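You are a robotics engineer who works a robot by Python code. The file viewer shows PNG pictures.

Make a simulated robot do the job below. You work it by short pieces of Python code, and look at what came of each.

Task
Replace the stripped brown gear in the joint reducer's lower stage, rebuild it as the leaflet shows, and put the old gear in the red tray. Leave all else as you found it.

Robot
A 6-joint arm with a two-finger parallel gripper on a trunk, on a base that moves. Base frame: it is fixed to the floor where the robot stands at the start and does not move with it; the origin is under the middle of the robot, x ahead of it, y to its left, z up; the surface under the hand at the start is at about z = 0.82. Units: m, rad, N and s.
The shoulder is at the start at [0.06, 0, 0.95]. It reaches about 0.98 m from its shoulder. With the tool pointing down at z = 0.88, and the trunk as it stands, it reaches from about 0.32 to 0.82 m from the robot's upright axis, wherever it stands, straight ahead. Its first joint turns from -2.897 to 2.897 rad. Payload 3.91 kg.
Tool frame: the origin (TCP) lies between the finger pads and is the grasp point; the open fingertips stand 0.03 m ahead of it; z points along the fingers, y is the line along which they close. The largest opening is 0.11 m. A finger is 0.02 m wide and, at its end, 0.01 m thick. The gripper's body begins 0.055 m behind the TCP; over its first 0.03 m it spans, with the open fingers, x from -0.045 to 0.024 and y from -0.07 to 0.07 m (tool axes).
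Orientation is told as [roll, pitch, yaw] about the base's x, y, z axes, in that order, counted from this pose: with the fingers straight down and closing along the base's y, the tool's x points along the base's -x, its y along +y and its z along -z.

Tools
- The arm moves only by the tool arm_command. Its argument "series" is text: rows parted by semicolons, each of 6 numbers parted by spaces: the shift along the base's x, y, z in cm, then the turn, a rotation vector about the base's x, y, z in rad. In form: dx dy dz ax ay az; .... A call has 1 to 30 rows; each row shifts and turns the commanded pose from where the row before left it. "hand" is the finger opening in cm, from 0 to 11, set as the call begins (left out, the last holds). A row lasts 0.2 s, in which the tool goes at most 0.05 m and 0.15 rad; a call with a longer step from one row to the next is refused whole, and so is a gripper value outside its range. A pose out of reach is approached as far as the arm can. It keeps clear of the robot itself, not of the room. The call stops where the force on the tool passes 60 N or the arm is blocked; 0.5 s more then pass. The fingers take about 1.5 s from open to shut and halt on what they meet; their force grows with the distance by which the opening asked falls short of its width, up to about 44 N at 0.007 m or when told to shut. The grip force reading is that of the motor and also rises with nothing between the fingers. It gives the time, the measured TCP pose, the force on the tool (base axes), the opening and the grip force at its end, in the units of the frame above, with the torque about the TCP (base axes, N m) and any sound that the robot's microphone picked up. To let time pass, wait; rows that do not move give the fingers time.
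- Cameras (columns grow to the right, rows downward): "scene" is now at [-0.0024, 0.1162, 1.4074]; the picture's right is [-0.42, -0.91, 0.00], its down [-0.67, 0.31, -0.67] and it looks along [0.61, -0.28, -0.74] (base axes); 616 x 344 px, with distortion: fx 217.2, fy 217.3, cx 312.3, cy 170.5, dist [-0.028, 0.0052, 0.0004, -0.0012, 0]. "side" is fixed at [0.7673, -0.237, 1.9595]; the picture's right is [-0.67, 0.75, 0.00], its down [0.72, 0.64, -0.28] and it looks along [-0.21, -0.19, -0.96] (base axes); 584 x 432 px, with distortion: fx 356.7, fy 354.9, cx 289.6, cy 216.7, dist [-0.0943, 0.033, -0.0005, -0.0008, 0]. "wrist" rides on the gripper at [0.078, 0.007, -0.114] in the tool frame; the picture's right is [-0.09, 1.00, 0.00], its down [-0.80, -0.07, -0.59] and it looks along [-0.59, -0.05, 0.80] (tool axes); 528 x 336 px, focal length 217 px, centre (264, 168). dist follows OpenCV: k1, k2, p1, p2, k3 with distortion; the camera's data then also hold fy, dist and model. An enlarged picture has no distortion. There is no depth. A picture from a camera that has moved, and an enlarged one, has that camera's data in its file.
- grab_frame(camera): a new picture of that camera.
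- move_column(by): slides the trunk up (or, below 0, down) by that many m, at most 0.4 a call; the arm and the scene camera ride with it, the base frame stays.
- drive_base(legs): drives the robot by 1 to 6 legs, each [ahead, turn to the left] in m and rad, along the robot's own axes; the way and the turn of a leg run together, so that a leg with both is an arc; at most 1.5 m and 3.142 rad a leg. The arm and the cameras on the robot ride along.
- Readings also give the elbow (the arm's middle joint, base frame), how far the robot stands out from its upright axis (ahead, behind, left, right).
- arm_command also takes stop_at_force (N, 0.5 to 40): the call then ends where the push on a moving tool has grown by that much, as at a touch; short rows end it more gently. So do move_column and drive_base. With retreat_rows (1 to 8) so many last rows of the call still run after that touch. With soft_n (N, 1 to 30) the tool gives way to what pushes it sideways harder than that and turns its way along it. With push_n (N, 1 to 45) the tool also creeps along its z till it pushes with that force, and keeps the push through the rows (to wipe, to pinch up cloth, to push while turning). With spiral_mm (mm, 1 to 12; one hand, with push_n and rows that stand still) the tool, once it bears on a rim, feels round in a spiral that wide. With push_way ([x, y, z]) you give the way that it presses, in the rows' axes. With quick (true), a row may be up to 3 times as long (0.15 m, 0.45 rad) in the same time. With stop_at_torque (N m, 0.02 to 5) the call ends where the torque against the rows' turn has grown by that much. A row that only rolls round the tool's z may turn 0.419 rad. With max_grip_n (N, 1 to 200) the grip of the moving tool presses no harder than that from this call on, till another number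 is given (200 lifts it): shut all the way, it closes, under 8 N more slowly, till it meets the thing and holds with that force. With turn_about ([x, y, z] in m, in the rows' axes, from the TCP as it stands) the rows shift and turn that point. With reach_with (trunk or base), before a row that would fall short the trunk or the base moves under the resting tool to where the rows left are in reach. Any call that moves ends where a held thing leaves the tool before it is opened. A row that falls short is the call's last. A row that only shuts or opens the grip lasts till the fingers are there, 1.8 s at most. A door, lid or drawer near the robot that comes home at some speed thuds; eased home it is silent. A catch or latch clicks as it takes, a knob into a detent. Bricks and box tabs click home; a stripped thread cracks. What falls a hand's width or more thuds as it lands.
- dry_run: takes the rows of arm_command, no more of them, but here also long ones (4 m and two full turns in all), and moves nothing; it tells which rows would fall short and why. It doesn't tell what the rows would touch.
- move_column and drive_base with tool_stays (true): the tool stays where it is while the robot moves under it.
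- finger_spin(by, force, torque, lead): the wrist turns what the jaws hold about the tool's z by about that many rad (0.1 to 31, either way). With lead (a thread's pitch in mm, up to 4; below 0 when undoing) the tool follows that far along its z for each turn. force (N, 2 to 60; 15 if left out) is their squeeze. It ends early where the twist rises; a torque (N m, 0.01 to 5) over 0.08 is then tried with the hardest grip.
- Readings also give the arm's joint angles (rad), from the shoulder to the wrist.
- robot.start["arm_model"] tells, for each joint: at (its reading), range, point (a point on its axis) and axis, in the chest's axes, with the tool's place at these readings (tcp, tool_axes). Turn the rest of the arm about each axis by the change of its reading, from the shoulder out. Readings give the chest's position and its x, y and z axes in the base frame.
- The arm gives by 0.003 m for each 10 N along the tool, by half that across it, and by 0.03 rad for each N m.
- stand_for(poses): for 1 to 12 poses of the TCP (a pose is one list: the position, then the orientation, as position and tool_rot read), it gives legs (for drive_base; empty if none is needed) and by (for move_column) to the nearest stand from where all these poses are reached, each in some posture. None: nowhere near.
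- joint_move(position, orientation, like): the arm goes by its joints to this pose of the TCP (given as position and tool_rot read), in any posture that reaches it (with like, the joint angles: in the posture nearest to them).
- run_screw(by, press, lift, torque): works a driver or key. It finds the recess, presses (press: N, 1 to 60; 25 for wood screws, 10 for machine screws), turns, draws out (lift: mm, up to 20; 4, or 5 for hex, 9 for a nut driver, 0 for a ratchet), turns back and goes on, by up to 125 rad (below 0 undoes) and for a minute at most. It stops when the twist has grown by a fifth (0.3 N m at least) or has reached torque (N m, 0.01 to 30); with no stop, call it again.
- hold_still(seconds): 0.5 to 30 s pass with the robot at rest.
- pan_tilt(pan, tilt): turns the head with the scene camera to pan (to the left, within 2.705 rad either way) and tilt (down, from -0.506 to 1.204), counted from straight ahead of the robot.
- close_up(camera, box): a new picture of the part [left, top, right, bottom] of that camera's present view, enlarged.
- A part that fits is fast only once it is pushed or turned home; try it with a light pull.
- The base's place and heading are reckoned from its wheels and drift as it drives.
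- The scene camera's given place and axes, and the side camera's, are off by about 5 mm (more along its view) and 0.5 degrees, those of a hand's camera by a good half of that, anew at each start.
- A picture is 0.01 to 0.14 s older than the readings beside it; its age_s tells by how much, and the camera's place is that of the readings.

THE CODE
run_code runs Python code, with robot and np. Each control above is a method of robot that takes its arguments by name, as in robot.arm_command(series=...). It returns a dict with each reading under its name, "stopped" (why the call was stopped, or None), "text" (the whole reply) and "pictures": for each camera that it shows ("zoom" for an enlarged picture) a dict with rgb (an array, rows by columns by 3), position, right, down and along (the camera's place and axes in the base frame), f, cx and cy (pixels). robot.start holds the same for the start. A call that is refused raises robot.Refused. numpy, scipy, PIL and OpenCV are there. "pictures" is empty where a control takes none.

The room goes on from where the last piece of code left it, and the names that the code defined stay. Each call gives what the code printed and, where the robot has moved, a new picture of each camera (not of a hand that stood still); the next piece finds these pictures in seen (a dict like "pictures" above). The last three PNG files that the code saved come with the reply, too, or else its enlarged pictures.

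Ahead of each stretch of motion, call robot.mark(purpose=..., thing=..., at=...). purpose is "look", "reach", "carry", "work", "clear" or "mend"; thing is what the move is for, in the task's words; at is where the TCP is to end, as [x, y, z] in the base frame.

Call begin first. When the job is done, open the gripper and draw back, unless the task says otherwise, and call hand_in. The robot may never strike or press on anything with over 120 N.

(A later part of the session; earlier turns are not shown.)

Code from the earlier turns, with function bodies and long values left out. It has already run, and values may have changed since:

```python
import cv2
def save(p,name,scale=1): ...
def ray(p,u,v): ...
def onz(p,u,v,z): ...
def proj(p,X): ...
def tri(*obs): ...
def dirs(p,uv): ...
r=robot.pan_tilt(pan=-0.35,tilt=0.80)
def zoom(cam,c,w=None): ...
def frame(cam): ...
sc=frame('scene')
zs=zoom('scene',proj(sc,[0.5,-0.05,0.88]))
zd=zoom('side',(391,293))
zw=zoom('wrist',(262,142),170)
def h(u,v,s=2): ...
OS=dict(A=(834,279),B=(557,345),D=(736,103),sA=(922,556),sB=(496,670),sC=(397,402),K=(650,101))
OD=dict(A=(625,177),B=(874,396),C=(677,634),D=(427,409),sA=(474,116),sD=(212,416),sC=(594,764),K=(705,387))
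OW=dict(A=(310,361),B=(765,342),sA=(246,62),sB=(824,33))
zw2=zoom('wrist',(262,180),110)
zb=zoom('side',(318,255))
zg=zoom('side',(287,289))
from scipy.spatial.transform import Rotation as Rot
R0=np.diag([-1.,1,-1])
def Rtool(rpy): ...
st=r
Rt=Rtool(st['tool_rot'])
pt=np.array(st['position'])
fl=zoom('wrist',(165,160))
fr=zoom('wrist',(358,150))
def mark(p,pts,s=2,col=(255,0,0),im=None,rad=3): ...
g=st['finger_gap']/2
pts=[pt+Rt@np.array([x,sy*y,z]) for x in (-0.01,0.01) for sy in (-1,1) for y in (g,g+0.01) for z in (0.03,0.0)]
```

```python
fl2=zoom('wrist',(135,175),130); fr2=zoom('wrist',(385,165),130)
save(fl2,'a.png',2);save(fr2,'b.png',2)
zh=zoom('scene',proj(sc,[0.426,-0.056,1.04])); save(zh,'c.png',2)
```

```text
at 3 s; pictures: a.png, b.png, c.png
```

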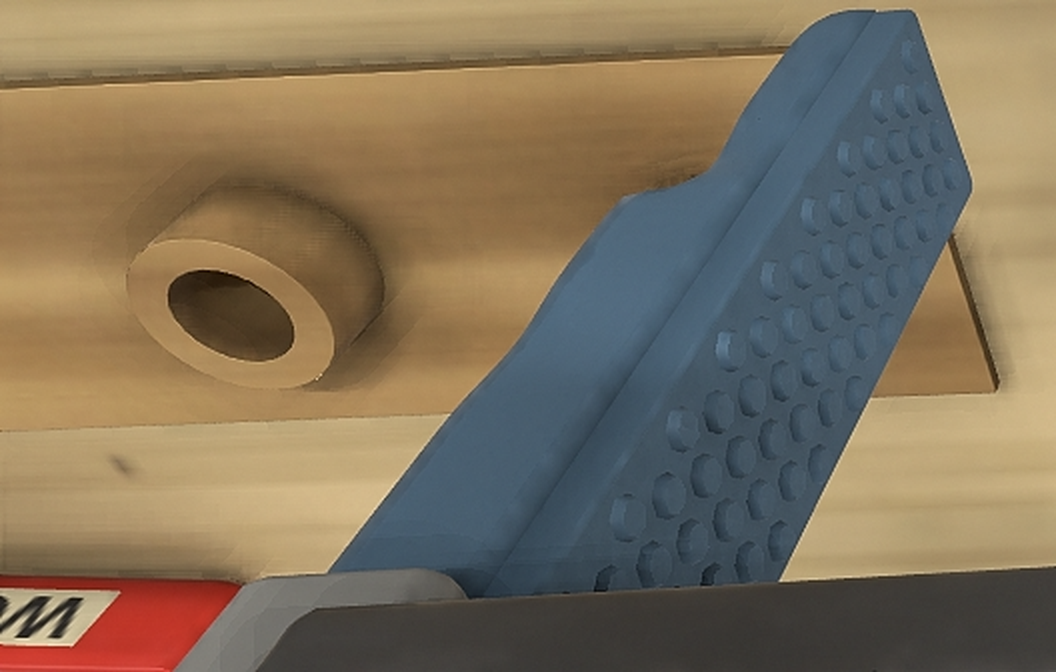

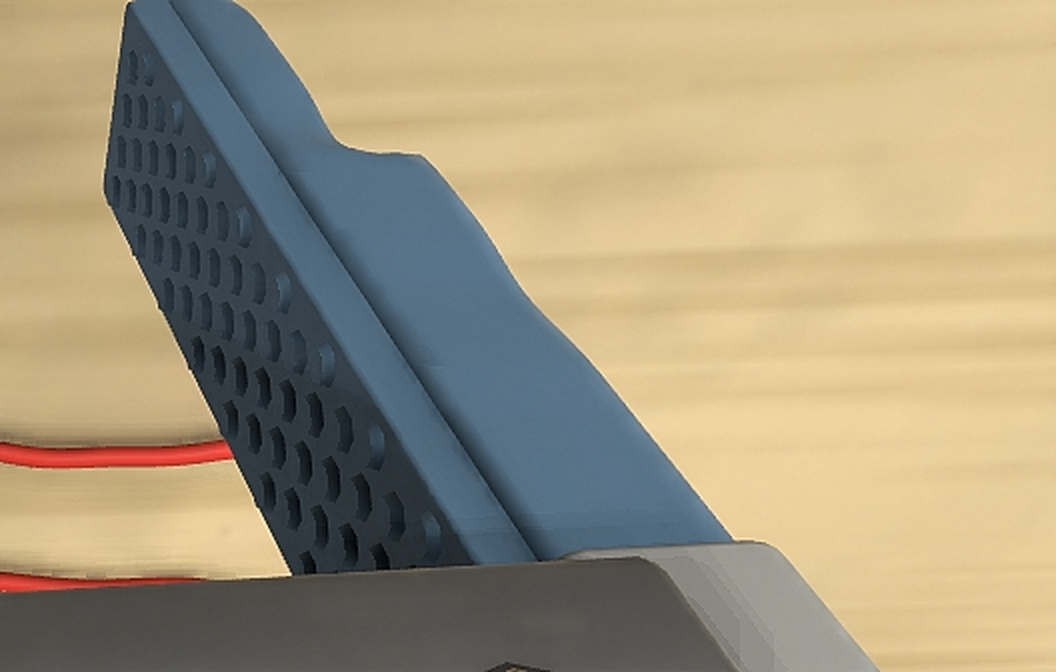

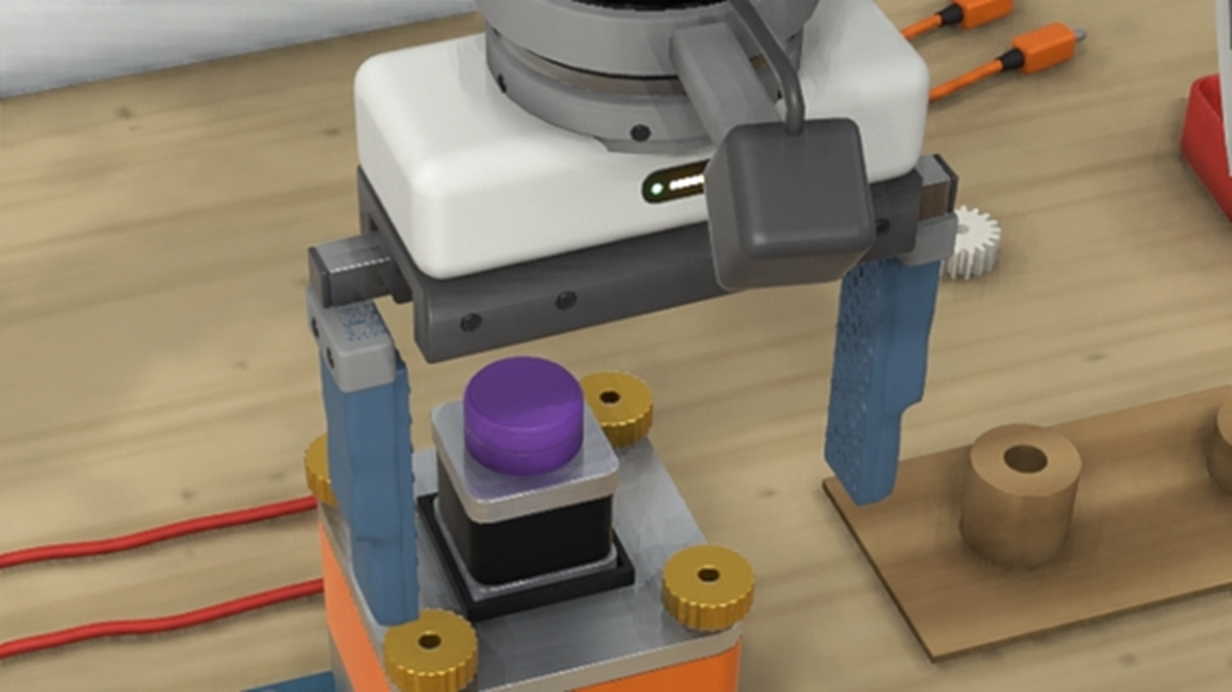

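```python
from scipy.optimize import least_squares
def camR(p):
    M=np.array([p['right'],p['down'],p['along']],float).T
    U,_,Vt=np.linalg.svd(M); return U@Vt
# nominal mount (tool frame), taken from the first picture with the tool upright
P_START=np.array([0.4255,-0.0566,1.0222])
Rm=R0.T@camR(zw); pm=R0.T@(zw['position']-P_START)
def toolpose(p):
    R=camR(p)@Rm.T; return np.array(p['position'])-R@pm,R
def rpy(R): return Rot.from_matrix(R@R0.T).as_euler('xyz')
CAL={'wrist':np.zeros(6),'side':np.zeros(6),'scene':np.zeros(6)}
def cor(p,cam,d=None):
    d=CAL[cam] if d is None else d
    R=camR(p); q={k:v for k,v in p.items()}
    q['position']=np.array(p['position'])+R@d[:3]
    R2=R@Rot.from_rotvec(d[3:]).as_matrix()
    q['right'],q['down'],q['along']=R2.T
    return q
def strip(p): return {k:v for k,v in p.items() if k!='rgb'}
SG=dict(A=(-1,-1),B=(-1,1),C=(1,1),D=(1,-1))
def Rz(a): return np.array([[np.cos(a),-np.sin(a),0],[np.sin(a),np.cos(a),0],[0,0,1]])
PAR=dict(cx=0.503,cy=-0.06,yaw=-0.03,a=0.039,zn=0.935,b=0.053,zs=0.826,zk=0.975)
def LM(n,P):
    c=np.array([P['cx'],P['cy'],0]);R=Rz(P['yaw'])
    if n in SG: return c+R@np.array([SG[n][0]*P['a'],SG[n][1]*P['a'],P['zn']])
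    if n[0]=='s' and n[1:] in SG: return c+R@np.array([SG[n[1]][0]*P['b'],SG[n[1]][1]*P['b'],P['zs']])
    if n=='K': return c+[0,0,P['zk']]
    return np.array([P[n+'x'],P[n+'y'],P[n+'z']])
OBS=[]  # cam, pic, name or tool point, uv, sigma px
for cam,p,O in (('scene',zs,OS),('side',zd,OD),('wrist',zw,OW)):
    for n,uv in O.items(): OBS.append((cam,strip(p),n,h(*uv),1.5 if n=='K' else 0.7))
OBS+= [('wrist',strip(zw2),'D',h(281,514),0.8),('wrist',strip(zw2),'C',h(866,492),0.8)]
g=0.1098/2
FOBS=[('wrist',strip(fl),np.array([0.01,-g,0.03]),h(738,34),3),('wrist',strip(fl),np.array([-0.01,-g,0.03]),h(825,297),3),
      ('wrist',strip(fr),np.array([0.01,g,0.03]),h(260,22),3),('wrist',strip(fr),np.array([-0.01,g,0.03]),h(224,300),3)]
def BA(verbose=True,fixed=()):
    keys=[k for k in PAR if k not in fixed]
    x0=np.r_[CAL['wrist'],CAL['side'],CAL['scene'],[PAR[k] for k in keys]]
    def un(x): 
        P=dict(PAR);P.update(zip(keys,x[18:]));return dict(wrist=x[:6],side=x[6:12],scene=x[12:18]),P
    def res(x):
        C,P=un(x);out=[]
        for cam,p,n,uv,s in OBS+FOBS:
            if isinstance(n,str): X=LM(n,P)
            else:
                t,R=toolpose(p);X=t+R@n
            out+=list((proj(cor(p,cam,C[cam]),X)-uv)/s)
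        out+=list(C['wrist']/np.r_[[.003]*3,[.005]*3])+list(C['side']/np.r_[.005,.005,.008,[.009]*3])+list(C['scene']/np.r_[.005,.005,.008,[.009]*3])
        return np.array(out)
    s=least_squares(res,x0,x_scale=1e-3)
    C,P=un(s.x);CAL.update(C);PAR.update(P)
    cov=np.linalg.pinv(s.jac.T@s.jac);sd_=np.sqrt(np.diag(cov))
    if verbose:
        for i,k in enumerate(('wrist','side','scene')): print(k,C[k],'+-',sd_[6*i:6*i+6])
        print({k:(round(float(P[k]),4),round(float(e),4)) for k,e in zip(keys,sd_[18:])})
        rr=s.fun[:2*len(OBS+FOBS)].reshape(-1,2)
        print('rms',np.sqrt((rr**2).mean()),[(o[0][:2],o[2] if isinstance(o[2],str) else 'f',np.round(e,1).tolist()) for o,e in zip(OBS+FOBS,rr) if np.abs(e).max()>1.5])
BA()
```

```text
wrist [ 0.0032 -0.0025  0.001   0.0009  0.0051 -0.0095] +- [0.0005 0.0005 0.0005 0.003  0.0029 0.0023]
side [-0.0202 -0.0047  0.0265 -0.0026  0.0319  0.0072] +- [0.0037 0.0027 0.006  0.0023 0.0029 0.0033]
scene [-0.0016  0.0304  0.0244  0.0573 -0.0013  0.0118] +- [0.0024 0.0025 0.0037 0.0036 0.0034 0.0029]
{'cx': (0.4993, 0.0012), 'cy': (-0.0575, 0.0004), 'yaw': (-0.0256, 0.003), 'a': (0.0384, 0.0003), 'zn': (0.9368, 0.0016), 'b': (0.0602, 0.0004), 'zs': (0.8441, 0.0023), 'zk': (0.9765, 0.0016)}
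rms 5.105560469390173 [('sc', 'B', [-4.4, 0.1]), ('sc', 'D', [-3.6, 5.3]), ('sc', 'sA', [1.1, 4.9]), ('sc', 'sB', [9.7, 1.8]), ('sc', 'sC', [-2.2, -12.2]), ('sc', 'K', [-2.0, -0.1]), ('si', 'A', [-3.8, -1.8]), ('si', 'B', [-3.0, -4.9]), ('si', 'C', [1.5, -1.7]), ('si', 'sA', [15.8, -8.9]), ('si', 'sD', [2.6, 18.0]), ('si', 'sC', [-12.4, -1.0]), ('wr', 'sA', [5.3, -2.5]), ('wr', 'sB', [-6.0, -2.8]), ('wr', 'C', [0.9, 1.7])]
at 3 s; pictures: none, as the robot has not moved
```

```python
PAR=dict(cx=0.503,cy=-0.06,yaw=-0.03,a=0.039,zn=0.935,b=0.055,b2=0.065,zs=0.826,zk=0.975)
def LM(n,P):
    c=np.array([P['cx'],P['cy'],0]);R=Rz(P['yaw'])
    if n in SG: return c+R@np.array([SG[n][0]*P['a'],SG[n][1]*P['a'],P['zn']])
    if n[0]=='s' and n[1:] in SG: return c+R@np.array([SG[n[1]][0]*P['b'],SG[n[1]][1]*P['b2'],P['zs']])
    if n=='K': return c+[0,0,P['zk']]
    return np.array([P[n+'x'],P[n+'y'],P[n+'z']])
for k in CAL: CAL[k]=np.zeros(6)
BA()
```

```text
wrist [ 0.0031 -0.0029  0.0013 -0.0008  0.005  -0.0058] +- [0.0005 0.0005 0.0005 0.0029 0.0028 0.0022]
side [-0.0022  0.0004  0.0042  0.0013  0.0043  0.0002] +- [0.0036 0.0026 0.0061 0.0021 0.0027 0.0033]
scene [-0.0026 -0.0043 -0.0037  0.0015 -0.002   0.0048] +- [0.0024 0.0028 0.0039 0.0039 0.0033 0.0029]
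{'cx': (0.5022, 0.0012), 'cy': (-0.0578, 0.0004), 'yaw': (-0.0299, 0.003), 'a': (0.039, 0.0003), 'zn': (0.9327, 0.0016), 'b': (0.056, 0.0004), 'b2': (0.0659, 0.0005), 'zs': (0.8257, 0.0025), 'zk': (0.9748, 0.0016)}
rms 0.4295230856210291 []
at 3 s; pictures: none, as the robot has not moved
```

```python
def Lw(x,y,z): return np.array([PAR['cx'],PAR['cy'],0])+Rz(PAR['yaw'])@np.array([x,y,z])
def toL(X): return Rz(PAR['yaw']).T@(np.array(X)-[PAR['cx'],PAR['cy'],0])
def onLx(p,u,v,x):
    o,d=ray(p,u,v);o=toL(o);d=Rz(PAR['yaw']).T@d;return o+d*(x-o[0])/d[0]
cs,cd,cw,cw2=cor(zs,'scene'),cor(zd,'side'),cor(zw,'wrist'),cor(zw2,'wrist')
for x in (-0.047,-0.048,-0.049,-0.05):
    print(x,[round(onLx(cw,*h(540,v),x)[2],4) for v in (265,242,150,117)],[round(onLx(cs,*h(700,v),x)[2],4) for v in (374,393,497,540)])
for z in (0.912,0.916,0.92):
    print(z,'side',[toL(onz(cd,*h(*q),z))[:2] for q in ((750,265),(480,275),(520,545),(790,545))],'wr',[toL(onz(cw,*h(*q),z))[:2] for q in ((540,265),(303,520),(797,500))])
print('motor')
for z in (0.955,0.958,0.961):
    print(z,'side',[toL(onz(cd,*h(*q),z))[:2] for q in ((740,322),(608,333),(620,452),(760,455))],'wr',[toL(onz(cw2,*h(*q),z))[:2] for q in ((550,274),(368,420),(748,400))])
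for x in (-0.0175,-0.018,-0.019): print(x,[round(onLx(cw2,*h(550,v),x)[2],4) for v in (274,230,118,105)])
cb=cor(zb,'side');cf=cor(fl2,'wrist')
print('big',tri((cb,*h(476,305)),(cf,*h(230,314))))
print('small',tri((cb,*h(747,539)),(cs,*h(1148,163))))
for z in (0.845,0.85):
  print(z,np.linalg.norm(onz(cb,*h(432,305),z)-onz(cb,*h(521,305),z)),np.linalg.norm(onz(cb,*h(402,305),z)-onz(cb,*h(550,305),z)),np.linalg.norm(onz(cb,*h(721,539),z)-onz(cb,*h(774,539),z)))
print('board',tri((cb,*h(981,565)),(cs,*h(1058,361))),tri((cb,*h(761,807)),(cs,*h(947,187)),(cf,*h(996,389))))
print('nut d',np.linalg.norm(onz(cw,*h(239,358),PAR['zn'])-onz(cw,*h(383,358),PAR['zn'])))
cg=cor(zg,'side');print('gear',tri((cg,*h(586,432)),(cor(zh,'scene'),*h(963,229))),np.linalg.norm(onz(cg,*h(528,430),0.835)-onz(cg,*h(644,435),0.835)))
```

```text
-0.047 [np.float64(0.9162), np.float64(0.907), np.float64(0.8636), np.float64(0.8449)] [np.float64(0.9172), np.float64(0.9098), np.float64(0.8672), np.float64(0.8486)]
-0.048 [np.float64(0.9182), np.float64(0.9091), np.float64(0.8661), np.float64(0.8476)] [np.float64(0.9183), np.float64(0.9109), np.float64(0.8684), np.float64(0.8498)]
-0.049 [np.float64(0.9202), np.float64(0.9112), np.float64(0.8686), np.float64(0.8502)] [np.float64(0.9194), np.float64(0.912), np.float64(0.8696), np.float64(0.851)]
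-0.05 [np.float64(0.9222), np.float64(0.9132), np.float64(0.871), np.float64(0.8528)] [np.float64(0.9204), np.float64(0.9131), np.float64(0.8708), np.float64(0.8523)]
0.912 side [array([-0.0496,  0.0006]), array([-0.0007, -0.0475]), array([0.0441, 0.0016]), array([-0.0019,  0.0504])] wr [array([-0.0449,  0.0009]), array([ 0.0107, -0.051 ]), array([0.0108, 0.0506])]
0.916 side [array([-0.0483, -0.0001]), array([ 0.0004, -0.048 ]), array([0.045 , 0.0009]), array([-0.0009,  0.0496])] wr [array([-0.0469,  0.001 ]), array([ 0.0076, -0.0499]), array([0.0077, 0.0498])]
0.92 side [array([-0.0471, -0.0007]), array([ 0.0014, -0.0485]), array([0.0459, 0.0003]), array([0.0002, 0.0487])] wr [array([-0.0489,  0.0011]), array([ 0.0046, -0.0489]), array([0.0047, 0.0491])]
motor
0.955 side [array([-0.0239,  0.0001]), array([ 0.0001, -0.0215]), array([ 0.0201, -0.0018]), array([-0.0023,  0.0231])] wr [array([-0.0171, -0.0001]), array([ 0.003, -0.022]), array([0.0022, 0.0214])]
0.958 side [array([-0.023 , -0.0004]), array([ 0.0009, -0.0219]), array([ 0.0209, -0.0023]), array([-0.0015,  0.0225])] wr [array([-0.0195, -0.    ]), array([ 0.0003, -0.0215]), array([-0.0005,  0.0212])]
0.961 side [array([-0.0221, -0.0009]), array([ 0.0017, -0.0224]), array([ 0.0217, -0.0028]), array([-0.0007,  0.0219])] wr [array([-0.0218,  0.0001]), array([-0.0024, -0.021 ]), array([-0.0031,  0.0209])]
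-0.0175 [np.float64(0.9555), np.float64(0.9475), np.float64(0.9251), np.float64(0.9223)]
-0.018 [np.float64(0.9561), np.float64(0.9482), np.float64(0.9259), np.float64(0.923)]
-0.019 [np.float64(0.9574), np.float64(0.9495), np.float64(0.9274), np.float64(0.9246)]
big (array([ 0.5484, -0.3449,  0.8409]), [0.0004285646998228406, 0.0004285646998226532])
small (array([ 0.5515, -0.2495,  0.8541]), [2.0173857836401877e-05, 2.017385783648781e-05])
0.845 0.023879686090006194 0.039710000926476016 0.014005706267210932
0.85 0.023772159424013242 0.03953119271308061 0.013942640660145838
board (array([ 0.5082, -0.1986,  0.8208]), [0.0005152720279590952, 0.0005152720279591196]) (array([ 0.5974, -0.2013,  0.8206]), [0.0002161770435046604, 0.0001871541903231298, 0.00020387374841750972])
nut d 0.024741629354716174
gear (array([ 0.6997, -0.3044,  0.8293]), [0.0008917976018881211, 0.0008917976018881626]) 0.030400749218300094
at 3 s; pictures: none, as the robot has not moved
```

```python
LOG=[]
ST={}
def upd(r,show=True):
    ST['r']=r
    p=r['pictures'].get('wrist') if r.get('pictures') else None
    if p is None: p=frame('wrist')
    ST['w']=p; ST['p'],ST['R']=toolpose(p)
    LOG.append((r['time_s'],ST['p'].copy(),rpy(ST['R']),np.array(r['position']),np.array(r['tool_rot']),r['finger_gap']))
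    if show:
        extra=[l for l in r['text'].split('\n') if not l.startswith(('time_s','position','tool_rot','ft_force','wrist_torque','finger_gap','finger_force','joint angles','elbow','trunk travel','robot x','stands out','chest','head pan'))]
        print(f"t={r['time_s']} p={ST['p']} rpy={rpy(ST['R'])} read={r['position']} {r['tool_rot']} F={r['ft_force']} T={r['wrist_torque']} gap={r['finger_gap']} grip={r['finger_force']} stop={r['stopped']}",extra)
    return r
def Ryaw(yaw): return Rz(yaw)@R0
def curve(pts,rad):
    pts=[np.array(p,float) for p in pts]
    pts=[pts[0]]+[b for a,b in zip(pts,pts[1:]) if np.linalg.norm(b-a)>1e-6]
    out=[pts[0]]
    for i in range(1,len(pts)-1):
        a,b,c=pts[i-1:i+2];la,lc=np.linalg.norm(b-a),np.linalg.norm(c-b)
        ri=rad[i-1] if isinstance(rad,(list,tuple)) else rad
        ra=min(ri,la*(1 if i==1 else .5));rc=min(ri,lc*(1 if i==len(pts)-2 else .5))
        s,e=b+(a-b)/la*ra,b+(c-b)/lc*rc
        out+=[(1-t)**2*s+2*t*(1-t)*b+t*t*e for t in np.linspace(0,1,12)]
    out.append(pts[-1]);return np.array(out)
def plan(p0,R_0,pts,R1=None,rad=0.04,v=0.042,acc=0.014,v0=0.0,v1=0.0,rw=(0.0,1.0),nmin=1,wmax=0.13):
    C=curve([p0]+list(pts),rad);s=np.r_[0,np.cumsum(np.linalg.norm(np.diff(C,axis=0),axis=1))];Ltot=s[-1]
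    rv=np.zeros(3) if R1 is None else Rot.from_matrix(R1@R_0.T).as_rotvec()
    for n in range(nmin,31):
        k=np.arange(n)+0.5
        sp=np.minimum(np.minimum(v0+acc*k,v1+acc*(n-k)),v)
        if sp.sum()<Ltot and n<30: continue
        u=np.r_[0,np.cumsum(sp)]/sp.sum()
        w=np.clip((u-rw[0])/(rw[1]-rw[0]),0,1)
        if np.max(np.diff(w))*np.linalg.norm(rv)<=wmax or n==30: break
    P=np.array([np.interp(u*Ltot,s,C[:,i]) for i in range(3)]).T
    return [np.r_[(P[i+1]-P[i])*100,rv*(w[i+1]-w[i])] for i in range(n)]
def ser(rows): return '; '.join(' '.join(f'{x:.5f}' for x in row) for row in rows)
CMD={'p':P_START.copy(),'R':R0.copy()}
def run(rows,show=True,**kw):
    r=robot.arm_command(series=ser(rows),**kw)
    for row in rows:
        CMD['p']=CMD['p']+np.array(row[:3])/100;CMD['R']=Rot.from_rotvec(row[3:]).as_matrix()@CMD['R']
    upd(r,show)
    if r['stopped'] or any(k in kw for k in ('push_n','soft_n')): sync()
    elif show: print('   err mm',(ST['p']-CMD['p'])*1000,'rot mrad',Rot.from_matrix(ST['R']@CMD['R'].T).as_rotvec()*1000)
    return r
def sync(): CMD['p']=ST['p'].copy();CMD['R']=ST['R'].copy()
PK=('rad','v','acc','v0','v1','rw','nmin','wmax')
def go(pts,yaw=None,R=None,hold=0,**kw):
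    if np.ndim(pts[0])==0: pts=[pts]
    pk={k:kw.pop(k) for k in PK if k in kw}
    R1=R if R is not None else (None if yaw is None else Ryaw(yaw))
    rows=plan(CMD['p'],CMD['R'],pts,R1,**pk)+[np.zeros(6)]*hold
    return run(rows,**kw)
def grip(cm,n=1,**kw): return run([np.zeros(6)]*n,hand=cm,**kw)
YAW=PAR['yaw'];C0=Lw(0,0,0)
tgt=Lw(0,0,0.965)
robot.mark(purpose="reach",thing="motor",at=tgt.tolist())
r=go([Lw(0,0,1.02),tgt],yaw=YAW,hand=6.4,rad=0.03,v=0.03,acc=0.01)
```

```text
t=5.0 p=[ 0.5018 -0.0586  0.9636] rpy=[-0.0031 -0.0003 -0.0259] read=[0.5015, -0.0582, 0.9631] [-0.003, -0.001, -0.026] F=[0.1, -0.8, 0.4] T=[0.04, 0.03, 0.0] gap=0.0642 grip=0.0 stop=None ["joints allow a turn about the tool's z of: [2.967, -2.793]"]
   err mm [-0.4102 -0.7393 -1.3542] rot mrad [-3.1381 -0.2159  4.032 ]
at 5 s; pictures: scene, wrist, side
```

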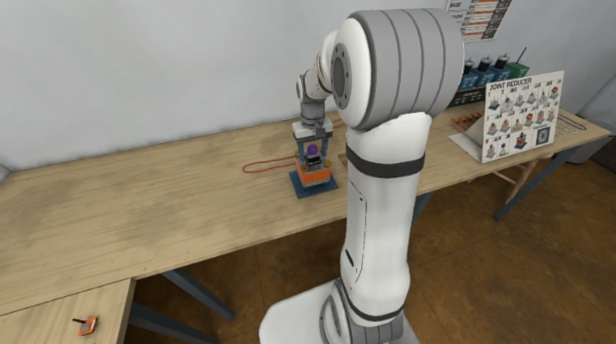

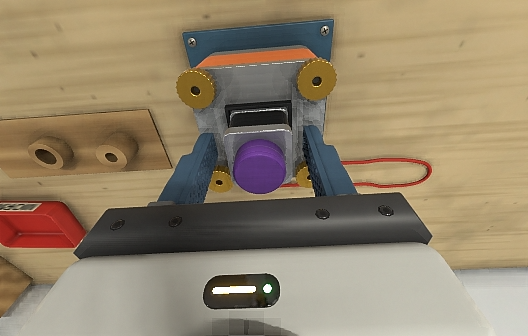

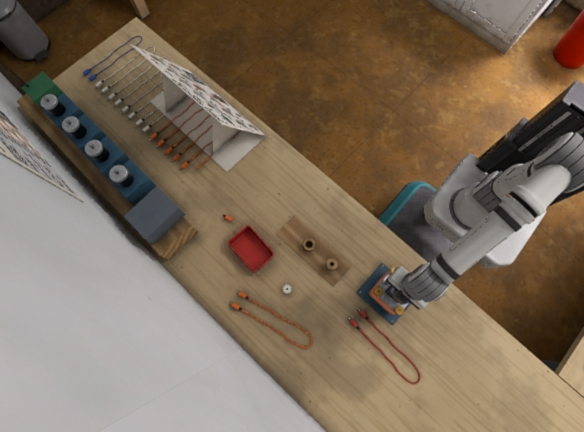

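```python
from scipy.ndimage import map_coordinates,gaussian_filter
def projN(p,X):
    X=np.asarray(X,float)-np.array(p['position']);c=X@np.array([p['right'],p['down'],p['along']]).T
    x,y=c[...,0]/c[...,2],c[...,1]/c[...,2]
    if p.get('dist') is not None:
        k1,k2,p1,p2,k3=p['dist']; r2=x*x+y*y;s=1+k1*r2+k2*r2*r2
        x,y=x*s+2*p1*x*y+p2*(r2+2*x*x), y*s+p1*(r2+2*y*y)+2*p2*x*y
    return np.stack([p['cx']+p['f']*x,p['cy']+p.get('fy',p['f'])*y],-1)
FULL={}
def look(cam,X,w=None,fresh=True):
    if fresh or cam not in FULL: FULL[cam]=frame(cam)
    return zoom(cam,proj(cor(FULL[cam],cam),X),w)
def topview(pc,c,half,n=400,yaw=0.):
    # image up = +x (away from the robot), image left = +y
    t=(np.arange(n)+0.5)/n*2*half-half
    gx,gy=np.meshgrid(-t,-t,indexing='ij')
    X=np.array(c)+np.stack([gx,gy,0*gx],-1)@Rz(yaw).T
    uv=projN(pc,X).astype(np.float32)
    return cv2.remap(pc['rgb'],uv[...,0],uv[...,1],cv2.INTER_CUBIC)
def fitcirc(pc,c,r,band=0.0012,ang=(0,360),n=72,fixr=False,pol=0,iters=3):
    c=np.array(c,float);img=gaussian_filter(pc['rgb'].astype(float),(0.7,0.7,0))
    th=np.radians(np.linspace(ang[0],ang[1],n,endpoint=False));D=np.stack([np.cos(th),np.sin(th),0*th],-1)
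    for it in range(iters):
        rr=r+np.linspace(-band,band,61)
        uv=projN(pc,c+D[:,None]*rr[None,:,None])
        I=np.stack([map_coordinates(img[...,k],[uv[...,1],uv[...,0]],order=1,mode='nearest') for k in range(3)],-1)
        G=np.gradient(gaussian_filter(I,(0,1.0,0)),axis=1)
        G=np.linalg.norm(G,axis=-1) if pol==0 else pol*G.sum(-1)
        j=G[:,2:-2].argmax(1)+2;P=c[:2]+D[:,:2]*rr[j][:,None]
        f=lambda x:np.linalg.norm(P-x[:2],axis=1)-(r if fixr else x[2])
        s=least_squares(f,np.r_[c[:2],r],loss='cauchy',f_scale=0.0001,x_scale=1e-3)
        c[:2]=s.x[:2]
        if not fixr:r=s.x[2]
        band=max(band*0.6,0.0005)
    return c,r,float(np.median(np.abs(s.fun)))
def showfit(pc,c,r,half=None,n=300):
    half=half or max(2.5*r,0.006);im=topview(pc,c,half,n).copy()
    for a in np.linspace(0,2*np.pi,16,endpoint=False):
        cv2.circle(im,(int(round(n/2-0.5+np.cos(a)*r/half*n/2)),int(round(n/2-0.5+np.sin(a)*r/half*n/2))),1,(255,0,0),-1)
    cv2.drawMarker(im,(n//2,n//2),(0,255,0),cv2.MARKER_CROSS,12)
    return im
def tile(ims,cols=4):
    Hh=max(i.shape[0] for i in ims);Ww=max(i.shape[1] for i in ims);rows=(len(ims)+cols-1)//cols
    T=np.zeros((rows*Hh,min(cols,len(ims))*Ww,3),np.uint8)
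    for k,i in enumerate(ims):T[k//cols*Hh:k//cols*Hh+i.shape[0],k%cols*Ww:k%cols*Ww+i.shape[1]]=i
    return T
PAR.update(H1x=0.5484,H1y=-0.3449,H1z=0.8409,H2x=0.5515,H2y=-0.2495,H2z=0.8541)
RAD=dict(A=.003,B=.003,C=.003,D=.003,sA=.0042,sB=.0042,sC=.0042,sD=.0042,H1=.012,H2=.007)
PEND=[]
def meas(names,cam='wrist',fn='a.png',band=0.0015):
    ims=[];PEND.clear();FULL[cam]=frame(cam)
    for n in names:
        X=LM(n,PAR);p=look(cam,X,fresh=False);pc=cor(p,cam)
        c,r_,e=fitcirc(pc,X,RAD[n],band=band)
        print(n,'d mm',(c-X)[:2]*1000,'r',round(r_*1000,2),'e',round(e*1000,3))
        PEND.append((cam,strip(p),n,proj(pc,c),1.0));ims.append(showfit(pc,c,r_))
    save(tile(ims),fn)
meas(['A','B','D','sA','sB','H1','H2'])
zm=look('wrist',Lw(0,0,0.96),160);save(zm,'b.png',2)
```

```text
A d mm [-0.7856  0.5146] r 2.98 e 0.018
B d mm [-0.6795  0.2784] r 2.99 e 0.017
D d mm [-1.0644  0.4149] r 2.95 e 0.027
sA d mm [-0.7601  0.6128] r 4.14 e 0.033
sB d mm [-0.6348  0.2906] r 4.15 e 0.03
H1 d mm [-0.6765  0.6702] r 12.08 e 0.067
H2 d mm [-1.4826  1.313 ] r 7.09 e 0.035
at 5 s; pictures: a.png, b.png
```

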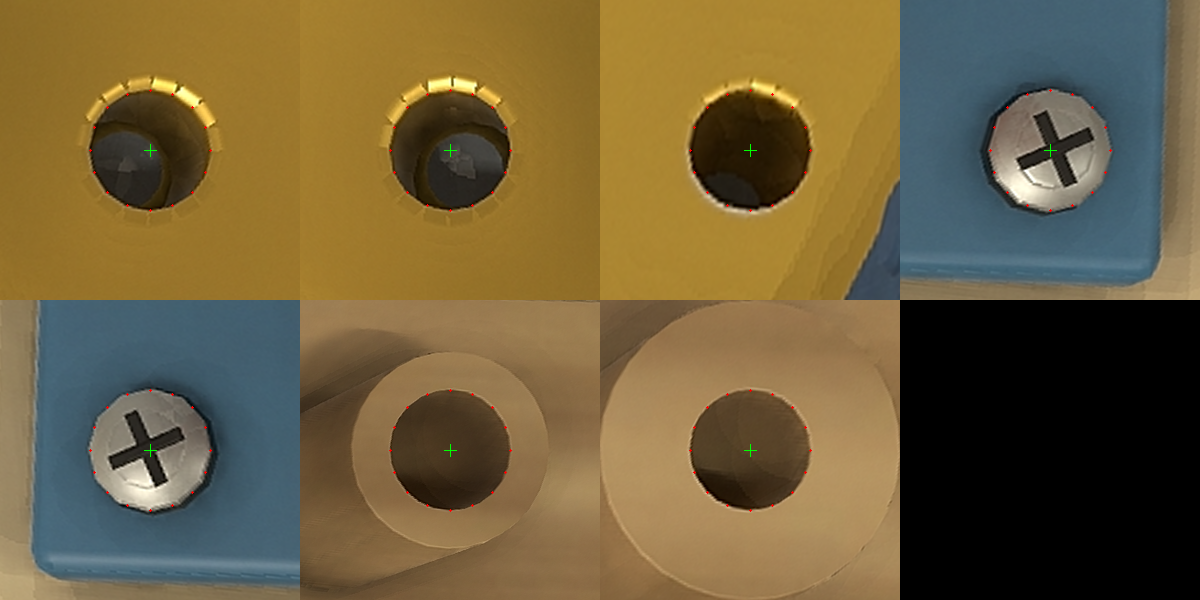

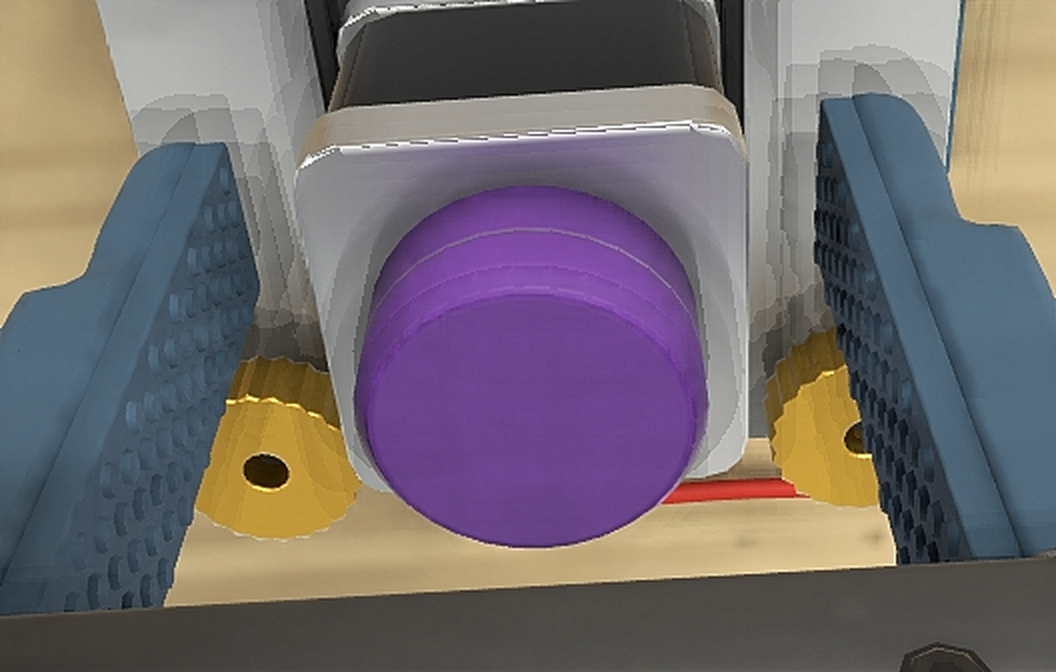

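```python
OBS+=PEND
OBS+=[('side',strip(zb),'H1',h(476,305),0.7),('side',strip(zb),'H2',h(747,539),0.7),('scene',strip(zs),'H2',h(1148,163),0.7),('wrist',strip(fl2),'H1',h(230,314),1.5)]
BA()
AM=robot.start['arm_model']
def FK(r):
    q=np.array(r['joint angles']);T=np.eye(4)
    for i in range(7):
        ax=np.array(AM['axis'][i]);
        if not ax.any(): continue
        Ri=Rot.from_rotvec(ax/np.linalg.norm(ax)*(q[i]-AM['at'][i])).as_matrix();pt=np.array(AM['point'][i])
        Ti=np.eye(4);Ti[:3,:3]=Ri;Ti[:3,3]=pt-Ri@pt;T=T@Ti
    Rc=np.array(r['chest axes']).T
    p=np.array(r['chest position'])+Rc@(T[:3,:3]@np.array(AM['tcp'])+T[:3,3]);R=Rc@T[:3,:3]@np.array(AM['tool_axes']).T
    return p,rpy(R)
print(FK(robot.start),FK(ST['r']),ST['p'],rpy(ST['R']));print(ST['r']['text'])
for i in range(3): print(toolpose(frame('wrist'))[0])
pc=cor(zm,'wrist')
for z in (0.972,0.975,0.978):
    c,r_,e=fitcirc(pc,Lw(0,0,z),0.0135,band=0.002);print(z,toL(c),r_,e)
```

```text
wrist [ 0.0028 -0.0023  0.0013  0.0031  0.0071 -0.0089] +- [0.0002 0.0003 0.0005 0.0012 0.0009 0.0014]
side [ 0.0012  0.0007  0.0081  0.0008  0.0031 -0.0019] +- [0.0029 0.0025 0.0031 0.0021 0.0025 0.002 ]
scene [-0.0011 -0.0068 -0.0014 -0.0024 -0.0039  0.0039] +- [0.0019 0.0023 0.0023 0.0031 0.0025 0.0022]
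{'cx': (0.501, 0.0004), 'cy': (-0.0575, 0.0002), 'yaw': (-0.0274, 0.0018), 'a': (0.0387, 0.0001), 'zn': (0.9335, 0.0007), 'b': (0.0558, 0.0002), 'b2': (0.0656, 0.0002), 'zs': (0.8267, 0.001), 'zk': (0.9754, 0.0011), 'H1x': (0.5479, 0.0006), 'H1y': (-0.3429, 0.001), 'H1z': (0.8416, 0.001), 'H2x': (0.5504, 0.0006), 'H2y': (-0.248, 0.0007), 'H2z': (0.8539, 0.001)}
rms 0.5175129586747612 [('wr', 'f', [-0.3, 1.5])]
(array([ 0.426 , -0.0556,  1.0221]), array([-0.0002, -0.0004,  0.    ])) (array([ 0.5023, -0.0575,  0.9639]), array([-0.0028, -0.0011, -0.0264])) [ 0.5018 -0.0586  0.9636] [-0.0031 -0.0003 -0.0259]
time_s: 5.0
position: [0.5015, -0.0582, 0.9631]
tool_rot: [-0.003, -0.001, -0.026]
ft_force: [0.1, -0.8, 0.4]
wrist_torque: [0.04, 0.03, 0.0]
finger_gap: 0.0642
finger_force: 0.0
joint angles: [0.129, 0.192, 0.0, 1.946, -0.003, 1.002, -0.101]
elbow: [0.1693, -0.0167, 1.3361]
joints allow a turn about the tool's z of: [2.967, -2.793]
trunk travel left (down, up): [-0.375, 0.235]
robot x, y, heading: [-0.0036, -0.0005, -0.001]
stands out: [0.55, 0.26, 0.263, 0.263]
chest position: [-0.0, 0.0005, 0.9503]
chest axes: [[1.0, 0.0, -0.0002], [0.0, 1.0, 0.0], [0.0002, 0.0, 1.0]]
head pan, tilt: [-0.351, 0.801]
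[ 0.5018 -0.0586  0.9636]
[ 0.5018 -0.0586  0.9636]
[ 0.5018 -0.0586  0.9636]
0.972 [ 0.0007 -0.0008  0.972 ] 0.012293305834799588 0.0003469378740430084
0.975 [ 0.0012 -0.0002  0.975 ] 0.014485031711188714 4.493301586605894e-05
0.978 [-0.0012  0.0001  0.978 ] 0.014054881636403997 4.1007631086492115e-05
at 5 s; pictures: none, as the robot has not moved
```

```python
def nudge(p,R=None,n=1,hold=0,**kw):
    d=(np.array(p)-ST['p'])*100;rv=np.zeros(3) if R is None else Rot.from_matrix(R@ST['R'].T).as_rotvec()
    return run([np.r_[d,rv]/n]*n+[np.zeros(6)]*hold,**kw)
YAW=PAR['yaw']
robot.mark(purpose="reach",thing="motor",at=Lw(0,0,0.9636).tolist())
r=nudge(Lw(0,0,0.9636),Ryaw(YAW),hold=6,hand=0,max_grip_n=30)
zm=look('wrist',Lw(0,0,0.955),130);save(zm,'b.png',2)
```

```text
t=6.7 p=[ 0.4992 -0.0576  0.9641] rpy=[ 0.0049  0.0019 -0.0301] read=[0.5012, -0.0581, 0.9637] [0.005, 0.002, -0.032] F=[0.2, 0.1, 1.0] T=[0.03, -0.02, 0.02] gap=0.0417 grip=26.0 stop=None ['mean force: [-0.56, -0.34, 0.59]', "joints allow a turn about the tool's z of: [2.967, -2.793]", 'heard: pop']
   err mm [-2.236  -0.8657 -0.8304] rot mrad [1.7735 1.4801 1.3087]
at 7 s; pictures: scene, wrist, side, b.png
```

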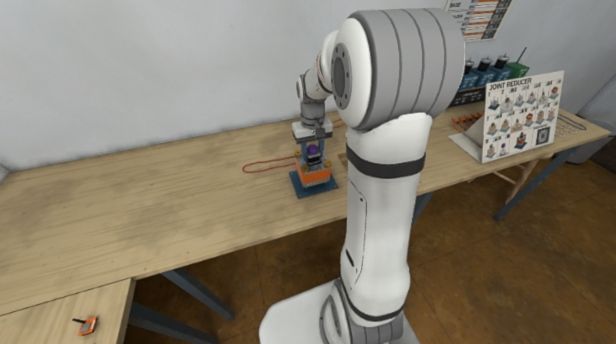

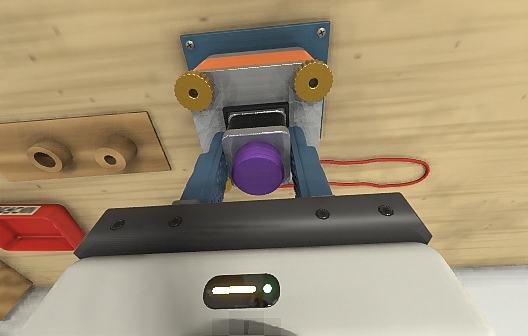

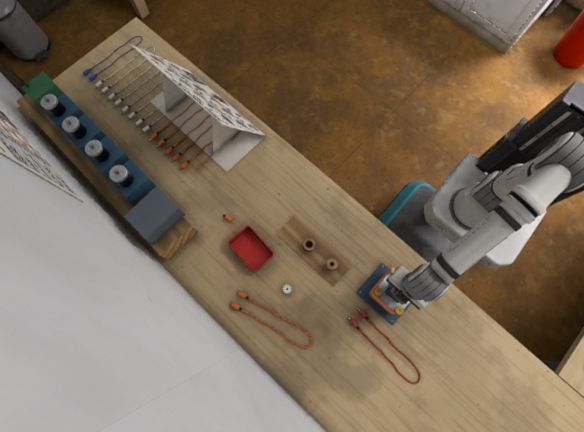

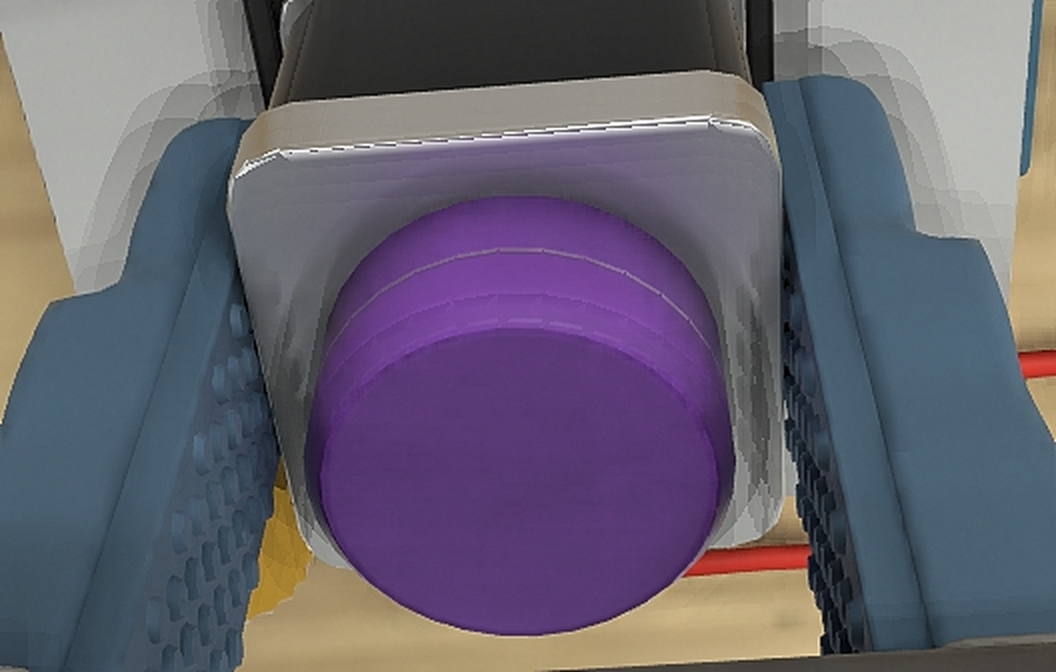

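```python
print(FK(ST['r']),ST['r']['joint angles'],ST['r']['chest position'],ST['r']['chest axes'])
meas(['A','B','sA','sB','H1','H2'])
print(strip(ST['r']['pictures']['wrist']));print(strip(FULL['wrist']))
pc=cor(zm,'wrist')
c,r_,e=fitcirc(pc,Lw(0,0,0.975),0.0143,band=0.001);print(toL(c),r_,e)
```

```text
(array([ 0.5014, -0.056 ,  0.9648]), array([ 0.0043,  0.001 , -0.0307])) [0.129, 0.19, 0.0, 1.946, 0.005, 1.007, -0.101] [-0.0001, 0.0005, 0.9502] [[1.0, 0.0, 0.0], [0.0, 1.0, 0.0], [0.0, 0.0, 1.0]]
A d mm [-1.3387 -0.5035] r 2.97 e 0.017
B d mm [-1.4587 -0.5143] r 2.97 e 0.015
sA d mm [-1.3019 -0.4747] r 4.13 e 0.042
sB d mm [-1.5534 -0.6027] r 4.14 e 0.041
H1 d mm [-0.8044 -0.5283] r 12.03 e 0.066
H2 d mm [-0.9934 -0.3662] r 7.08 e 0.048
Traceback (most recent call last):
  File "code17", line 4, in <module>
    print(strip(ST['r']['pictures']['wrist']));print(strip(FULL['wrist']))
                ~~~~~~~~~~~~~~~~~~~^^^^^^^^^
KeyError: 'wrist'
at 7 s; pictures: a.png
```

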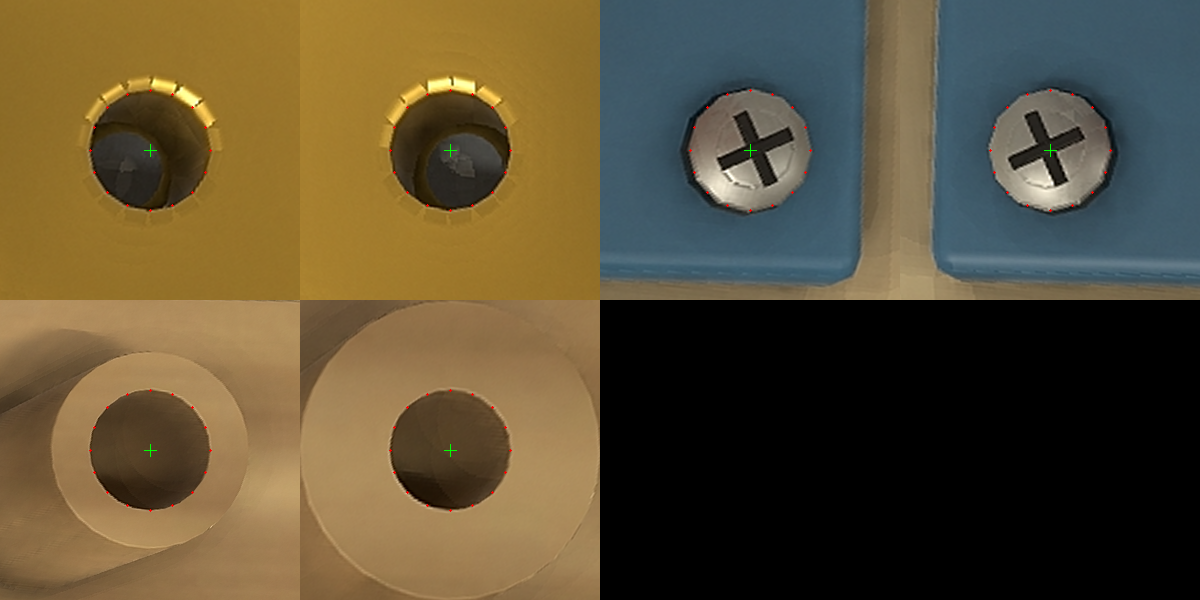

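```python
VIEWS={}   # key: given camera position -> dict
def vkey(p): return tuple(np.round(np.r_[p['position'],p['along']],4))
def addview(p,r):
    k=vkey(p)
    if k in VIEWS: return VIEWS[k]
    tc,Rc=toolpose(p);fp,fr_=FK(r)
    V=dict(cam=(tc,Rc),read=(np.array(r['position']),Rtool(r['tool_rot'])),fk=(fp+FKB,Rtool(fr_)),t=r['time_s'])
    V['p0']=(V['cam'][0]+V['read'][0]+V['fk'][0])/3
    rv=(Rot.from_matrix(V['read'][1]@Rc.T).as_rotvec()+Rot.from_matrix(V['fk'][1]@Rc.T).as_rotvec())*0.2
    V['R0']=Rot.from_rotvec(rv).as_matrix()@Rc;V['d']=np.zeros(6)
    VIEWS[k]=V;return V
FKB=np.array([-0.0003,-0.001,-0.0003])
def vpose(V,d=None):
    d=V['d'] if d is None else d
    return V['p0']+d[:3],Rot.from_rotvec(d[3:]).as_matrix()@V['R0']
def cor(p,cam,d=None,vd=None):
    d=CAL[cam] if d is None else d
    q={k:v for k,v in p.items()}
    if cam=='wrist':
        t,Rt=vpose(VIEWS[vkey(p)],vd);R=Rt@Rm;o=t+Rt@pm
    else: R=camR(p);o=np.array(p['position'])
    q['position']=o+R@d[:3]
    q['right'],q['down'],q['along']=(R@Rot.from_rotvec(d[3:]).as_matrix()).T
    return q
addview(zw,robot.start)
r1=dict(position=[0.5015,-0.0582,0.9631],tool_rot=[-0.003,-0.001,-0.026],time_s=5.0);r1.update({'joint angles':[0.129,0.192,0.0,1.946,-0.003,1.002,-0.101],'chest position':[0,0.0005,0.9503],'chest axes':[[1,0,-0.0002],[0,1,0],[0.0002,0,1]]})
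addview([o for o in OBS if o[0]=='wrist' and o[2]=='H2'][0][1],r1)
addview(FULL['wrist'],ST['r'])
OBS+=PEND
SV=np.r_[[0.00045]*3,[0.0009]*3]
def BA(verbose=True,fixed=()):
    keys=[k for k in PAR if k not in fixed];nk=len(keys)
    vk=list({vkey(o[1]) for o in OBS+FOBS if o[0]=='wrist'});vi={k:i for i,k in enumerate(vk)}
    ok=[vi[vkey(o[1])] if o[0]=='wrist' else -1 for o in OBS+FOBS]
    x0=np.r_[CAL['wrist'],CAL['side'],CAL['scene'],[PAR[k] for k in keys],np.concatenate([VIEWS[k]['d'] for k in vk])]
    def un(x): 
        P=dict(PAR);P.update(zip(keys,x[18:18+nk]));return dict(wrist=x[:6],side=x[6:12],scene=x[12:18]),P,x[18+nk:].reshape(-1,6)
    fixedcam=[None if o[0]=='wrist' else (np.array(o[1]['position']),camR(o[1])) for o in OBS+FOBS]
    def res(x):
        C,P,D=un(x);out=[];dR={c:Rot.from_rotvec(C[c][3:]).as_matrix() for c in C}
        TP=[vpose(VIEWS[k],D[i]) for i,k in enumerate(vk)];LMc={}
        for (cam,p,n,uv,s),i,fc in zip(OBS+FOBS,ok,fixedcam):
            if i>=0: t,Rt=TP[i];o,R=t+Rt@pm,Rt@Rm
            else: o,R=fc
            if isinstance(n,str):
                if n not in LMc: LMc[n]=LM(n,P)
                X=LMc[n]
            else: X=t+Rt@n
            c=(R@dR[cam]).T@(X-o-R@C[cam][:3])
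            out+=[(p['cx']+p['f']*c[0]/c[2]-uv[0])/s,(p['cy']+p['f']*c[1]/c[2]-uv[1])/s]
        out+=list(C['wrist']/np.r_[[.003]*3,[.005]*3])+list(C['side']/np.r_[.005,.005,.008,[.009]*3])+list(C['scene']/np.r_[.005,.005,.008,[.009]*3])
        return np.r_[out,(D/SV).ravel()]
    s=least_squares(res,x0,x_scale=1e-3,loss='soft_l1',f_scale=2.0)
    C,P,D=un(s.x);CAL.update(C);PAR.update(P)
    for k,d in zip(vk,D):VIEWS[k]['d']=d
    cov=np.linalg.pinv(s.jac.T@s.jac);sd_=np.sqrt(np.diag(cov))
    if verbose:
        for i,k in enumerate(('wrist','side','scene')): print(k,C[k],'+-',sd_[6*i:6*i+6])
        print({k:(round(float(P[k]),4),round(float(e),4)) for k,e in zip(keys,sd_[18:])})
        rr=s.fun[:2*len(OBS+FOBS)].reshape(-1,2)
        print('rms',np.sqrt((rr**2).mean()),[(o[0][:2],o[2] if isinstance(o[2],str) else 'f',np.round(e,1).tolist()) for o,e in zip(OBS+FOBS,rr) if np.abs(e).max()>1.8])
    if 'w' in ST and vkey(ST['w']) in VIEWS: ST['p'],ST['R']=vpose(VIEWS[vkey(ST['w'])])
def vreport():
    for V in sorted(VIEWS.values(),key=lambda V:V['t']):
        t,R=vpose(V)
        print(V['t'],t,rpy(R),*[f"{k}:{np.round((V[k][0]-t)*1000,1)}{np.round(Rot.from_matrix(V[k][1]@R.T).as_rotvec()*1000,1)}" for k in ('cam','read','fk')])
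def upd(r,show=True):
    ST['r']=r
    p=frame('wrist');ST['w']=p;FULL['wrist']=p
    V=addview(p,r);ST['p'],ST['R']=vpose(V)
    if show:
        extra=[l for l in r['text'].split('\n') if not l.startswith(('time_s','position','tool_rot','ft_force','wrist_torque','finger_gap','finger_force','joint angles','elbow','trunk travel','robot x','stands out','chest','head pan','joints allow'))]
        print(f"t={r['time_s']} p={ST['p']} rpy={rpy(ST['R'])} F={r['ft_force']} T={r['wrist_torque']} gap={r['finger_gap']} grip={r['finger_force']} stop={r['stopped']}",extra)
    return r
BA();vreport();print(CMD['p'],rpy(CMD['R']))
pc=cor(zm,'wrist')
c,r_,e=fitcirc(pc,Lw(0,0,0.975),0.0143,band=0.001);print(toL(c),r_,e,ST['R'].T@(c-ST['p']))
```

```text
wrist [ 0.0031 -0.0028  0.0013  0.0001  0.0052 -0.006 ] +- [0.0004 0.0004 0.0005 0.0017 0.0019 0.0024]
side [-0.001   0.0002  0.0057  0.0013  0.0041  0.0006] +- [0.0032 0.0026 0.0048 0.0021 0.0026 0.003 ]
scene [-0.0024 -0.0052 -0.0027 -0.0005 -0.0022  0.0053] +- [0.0022 0.0025 0.0032 0.0033 0.0029 0.0028]
{'cx': (0.5016, 0.0007), 'cy': (-0.0577, 0.0003), 'yaw': (-0.0302, 0.0029), 'a': (0.0389, 0.0002), 'zn': (0.9326, 0.001), 'b': (0.0559, 0.0003), 'b2': (0.0658, 0.0004), 'zs': (0.8256, 0.0016), 'zk': (0.9746, 0.0013), 'H1x': (0.5479, 0.0012), 'H1y': (-0.3441, 0.0017), 'H1z': (0.8413, 0.0015), 'H2x': (0.5507, 0.0011), 'H2y': (-0.249, 0.0012), 'H2z': (0.8535, 0.0014)}
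rms 0.36895404588936087 []
0.0 [ 0.4253 -0.0565  1.0218] [-0.0003  0.0001  0.0003] cam:[ 0.2 -0.1  0.4][ 0.3 -0.1 -0.3] read:[ 0.8 -0.   0.8][-2.7 -0.1  0.7] fk:[ 0.4 -0.2 -0. ][ 0.1 -0.5 -0.3]
5.0 [ 0.502  -0.0588  0.9637] [-0.0035 -0.0008 -0.0255] cam:[-0.1  0.2 -0. ][ 0.4  0.5 -0.4] read:[-0.5  0.6 -0.6][ 0.5 -0.2 -0.5] fk:[ 0.1  0.3 -0.1][ 0.7 -0.2 -0.9]
6.7 [ 0.5007 -0.0573  0.9642] [ 0.0049  0.0018 -0.0312] cam:[-1.5 -0.3 -0.1][-0.   0.1  1. ] read:[ 0.5 -0.8 -0.5][ 0.1  0.2 -0.8] fk:[0.4 0.4 0.3][-0.6 -0.7  0.5]
[ 0.5014 -0.0567  0.965 ] [ 0.0031  0.0003 -0.0315]
[0.0009 0.0002 0.975 ] 0.014507102532567772 4.126871491844618e-05 [-0.0018 -0.0001 -0.0108]
at 7 s; pictures: none, as the robot has not moved
```

```python
GR={}
GR['motor']=dict(p=ST['p'].copy(),R=ST['R'].copy(),cmd=CMD['p'].copy())
robot.mark(purpose="carry",thing="motor",at=(ST['p']+[0,0,0.03]).tolist())
r=run([[0,0,0.5,0,0,0]]*6,stop_at_force=15)
zs1=look('scene',Lw(0,0,0.95));save(zs1,'a.png',2)
```

```text
t=8.3 p=[ 0.502  -0.0567  0.9953] rpy=[ 0.003   0.0028 -0.031 ] F=[-0.5, -0.1, -3.3] T=[-0.04, 0.03, -0.03] gap=0.0417 grip=26.4 stop=None []
   err mm [0.6504 0.0016 0.3409] rot mrad [-0.0548  2.4881  0.4347]
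at 8 s; pictures: scene, wrist, side, a.png
```

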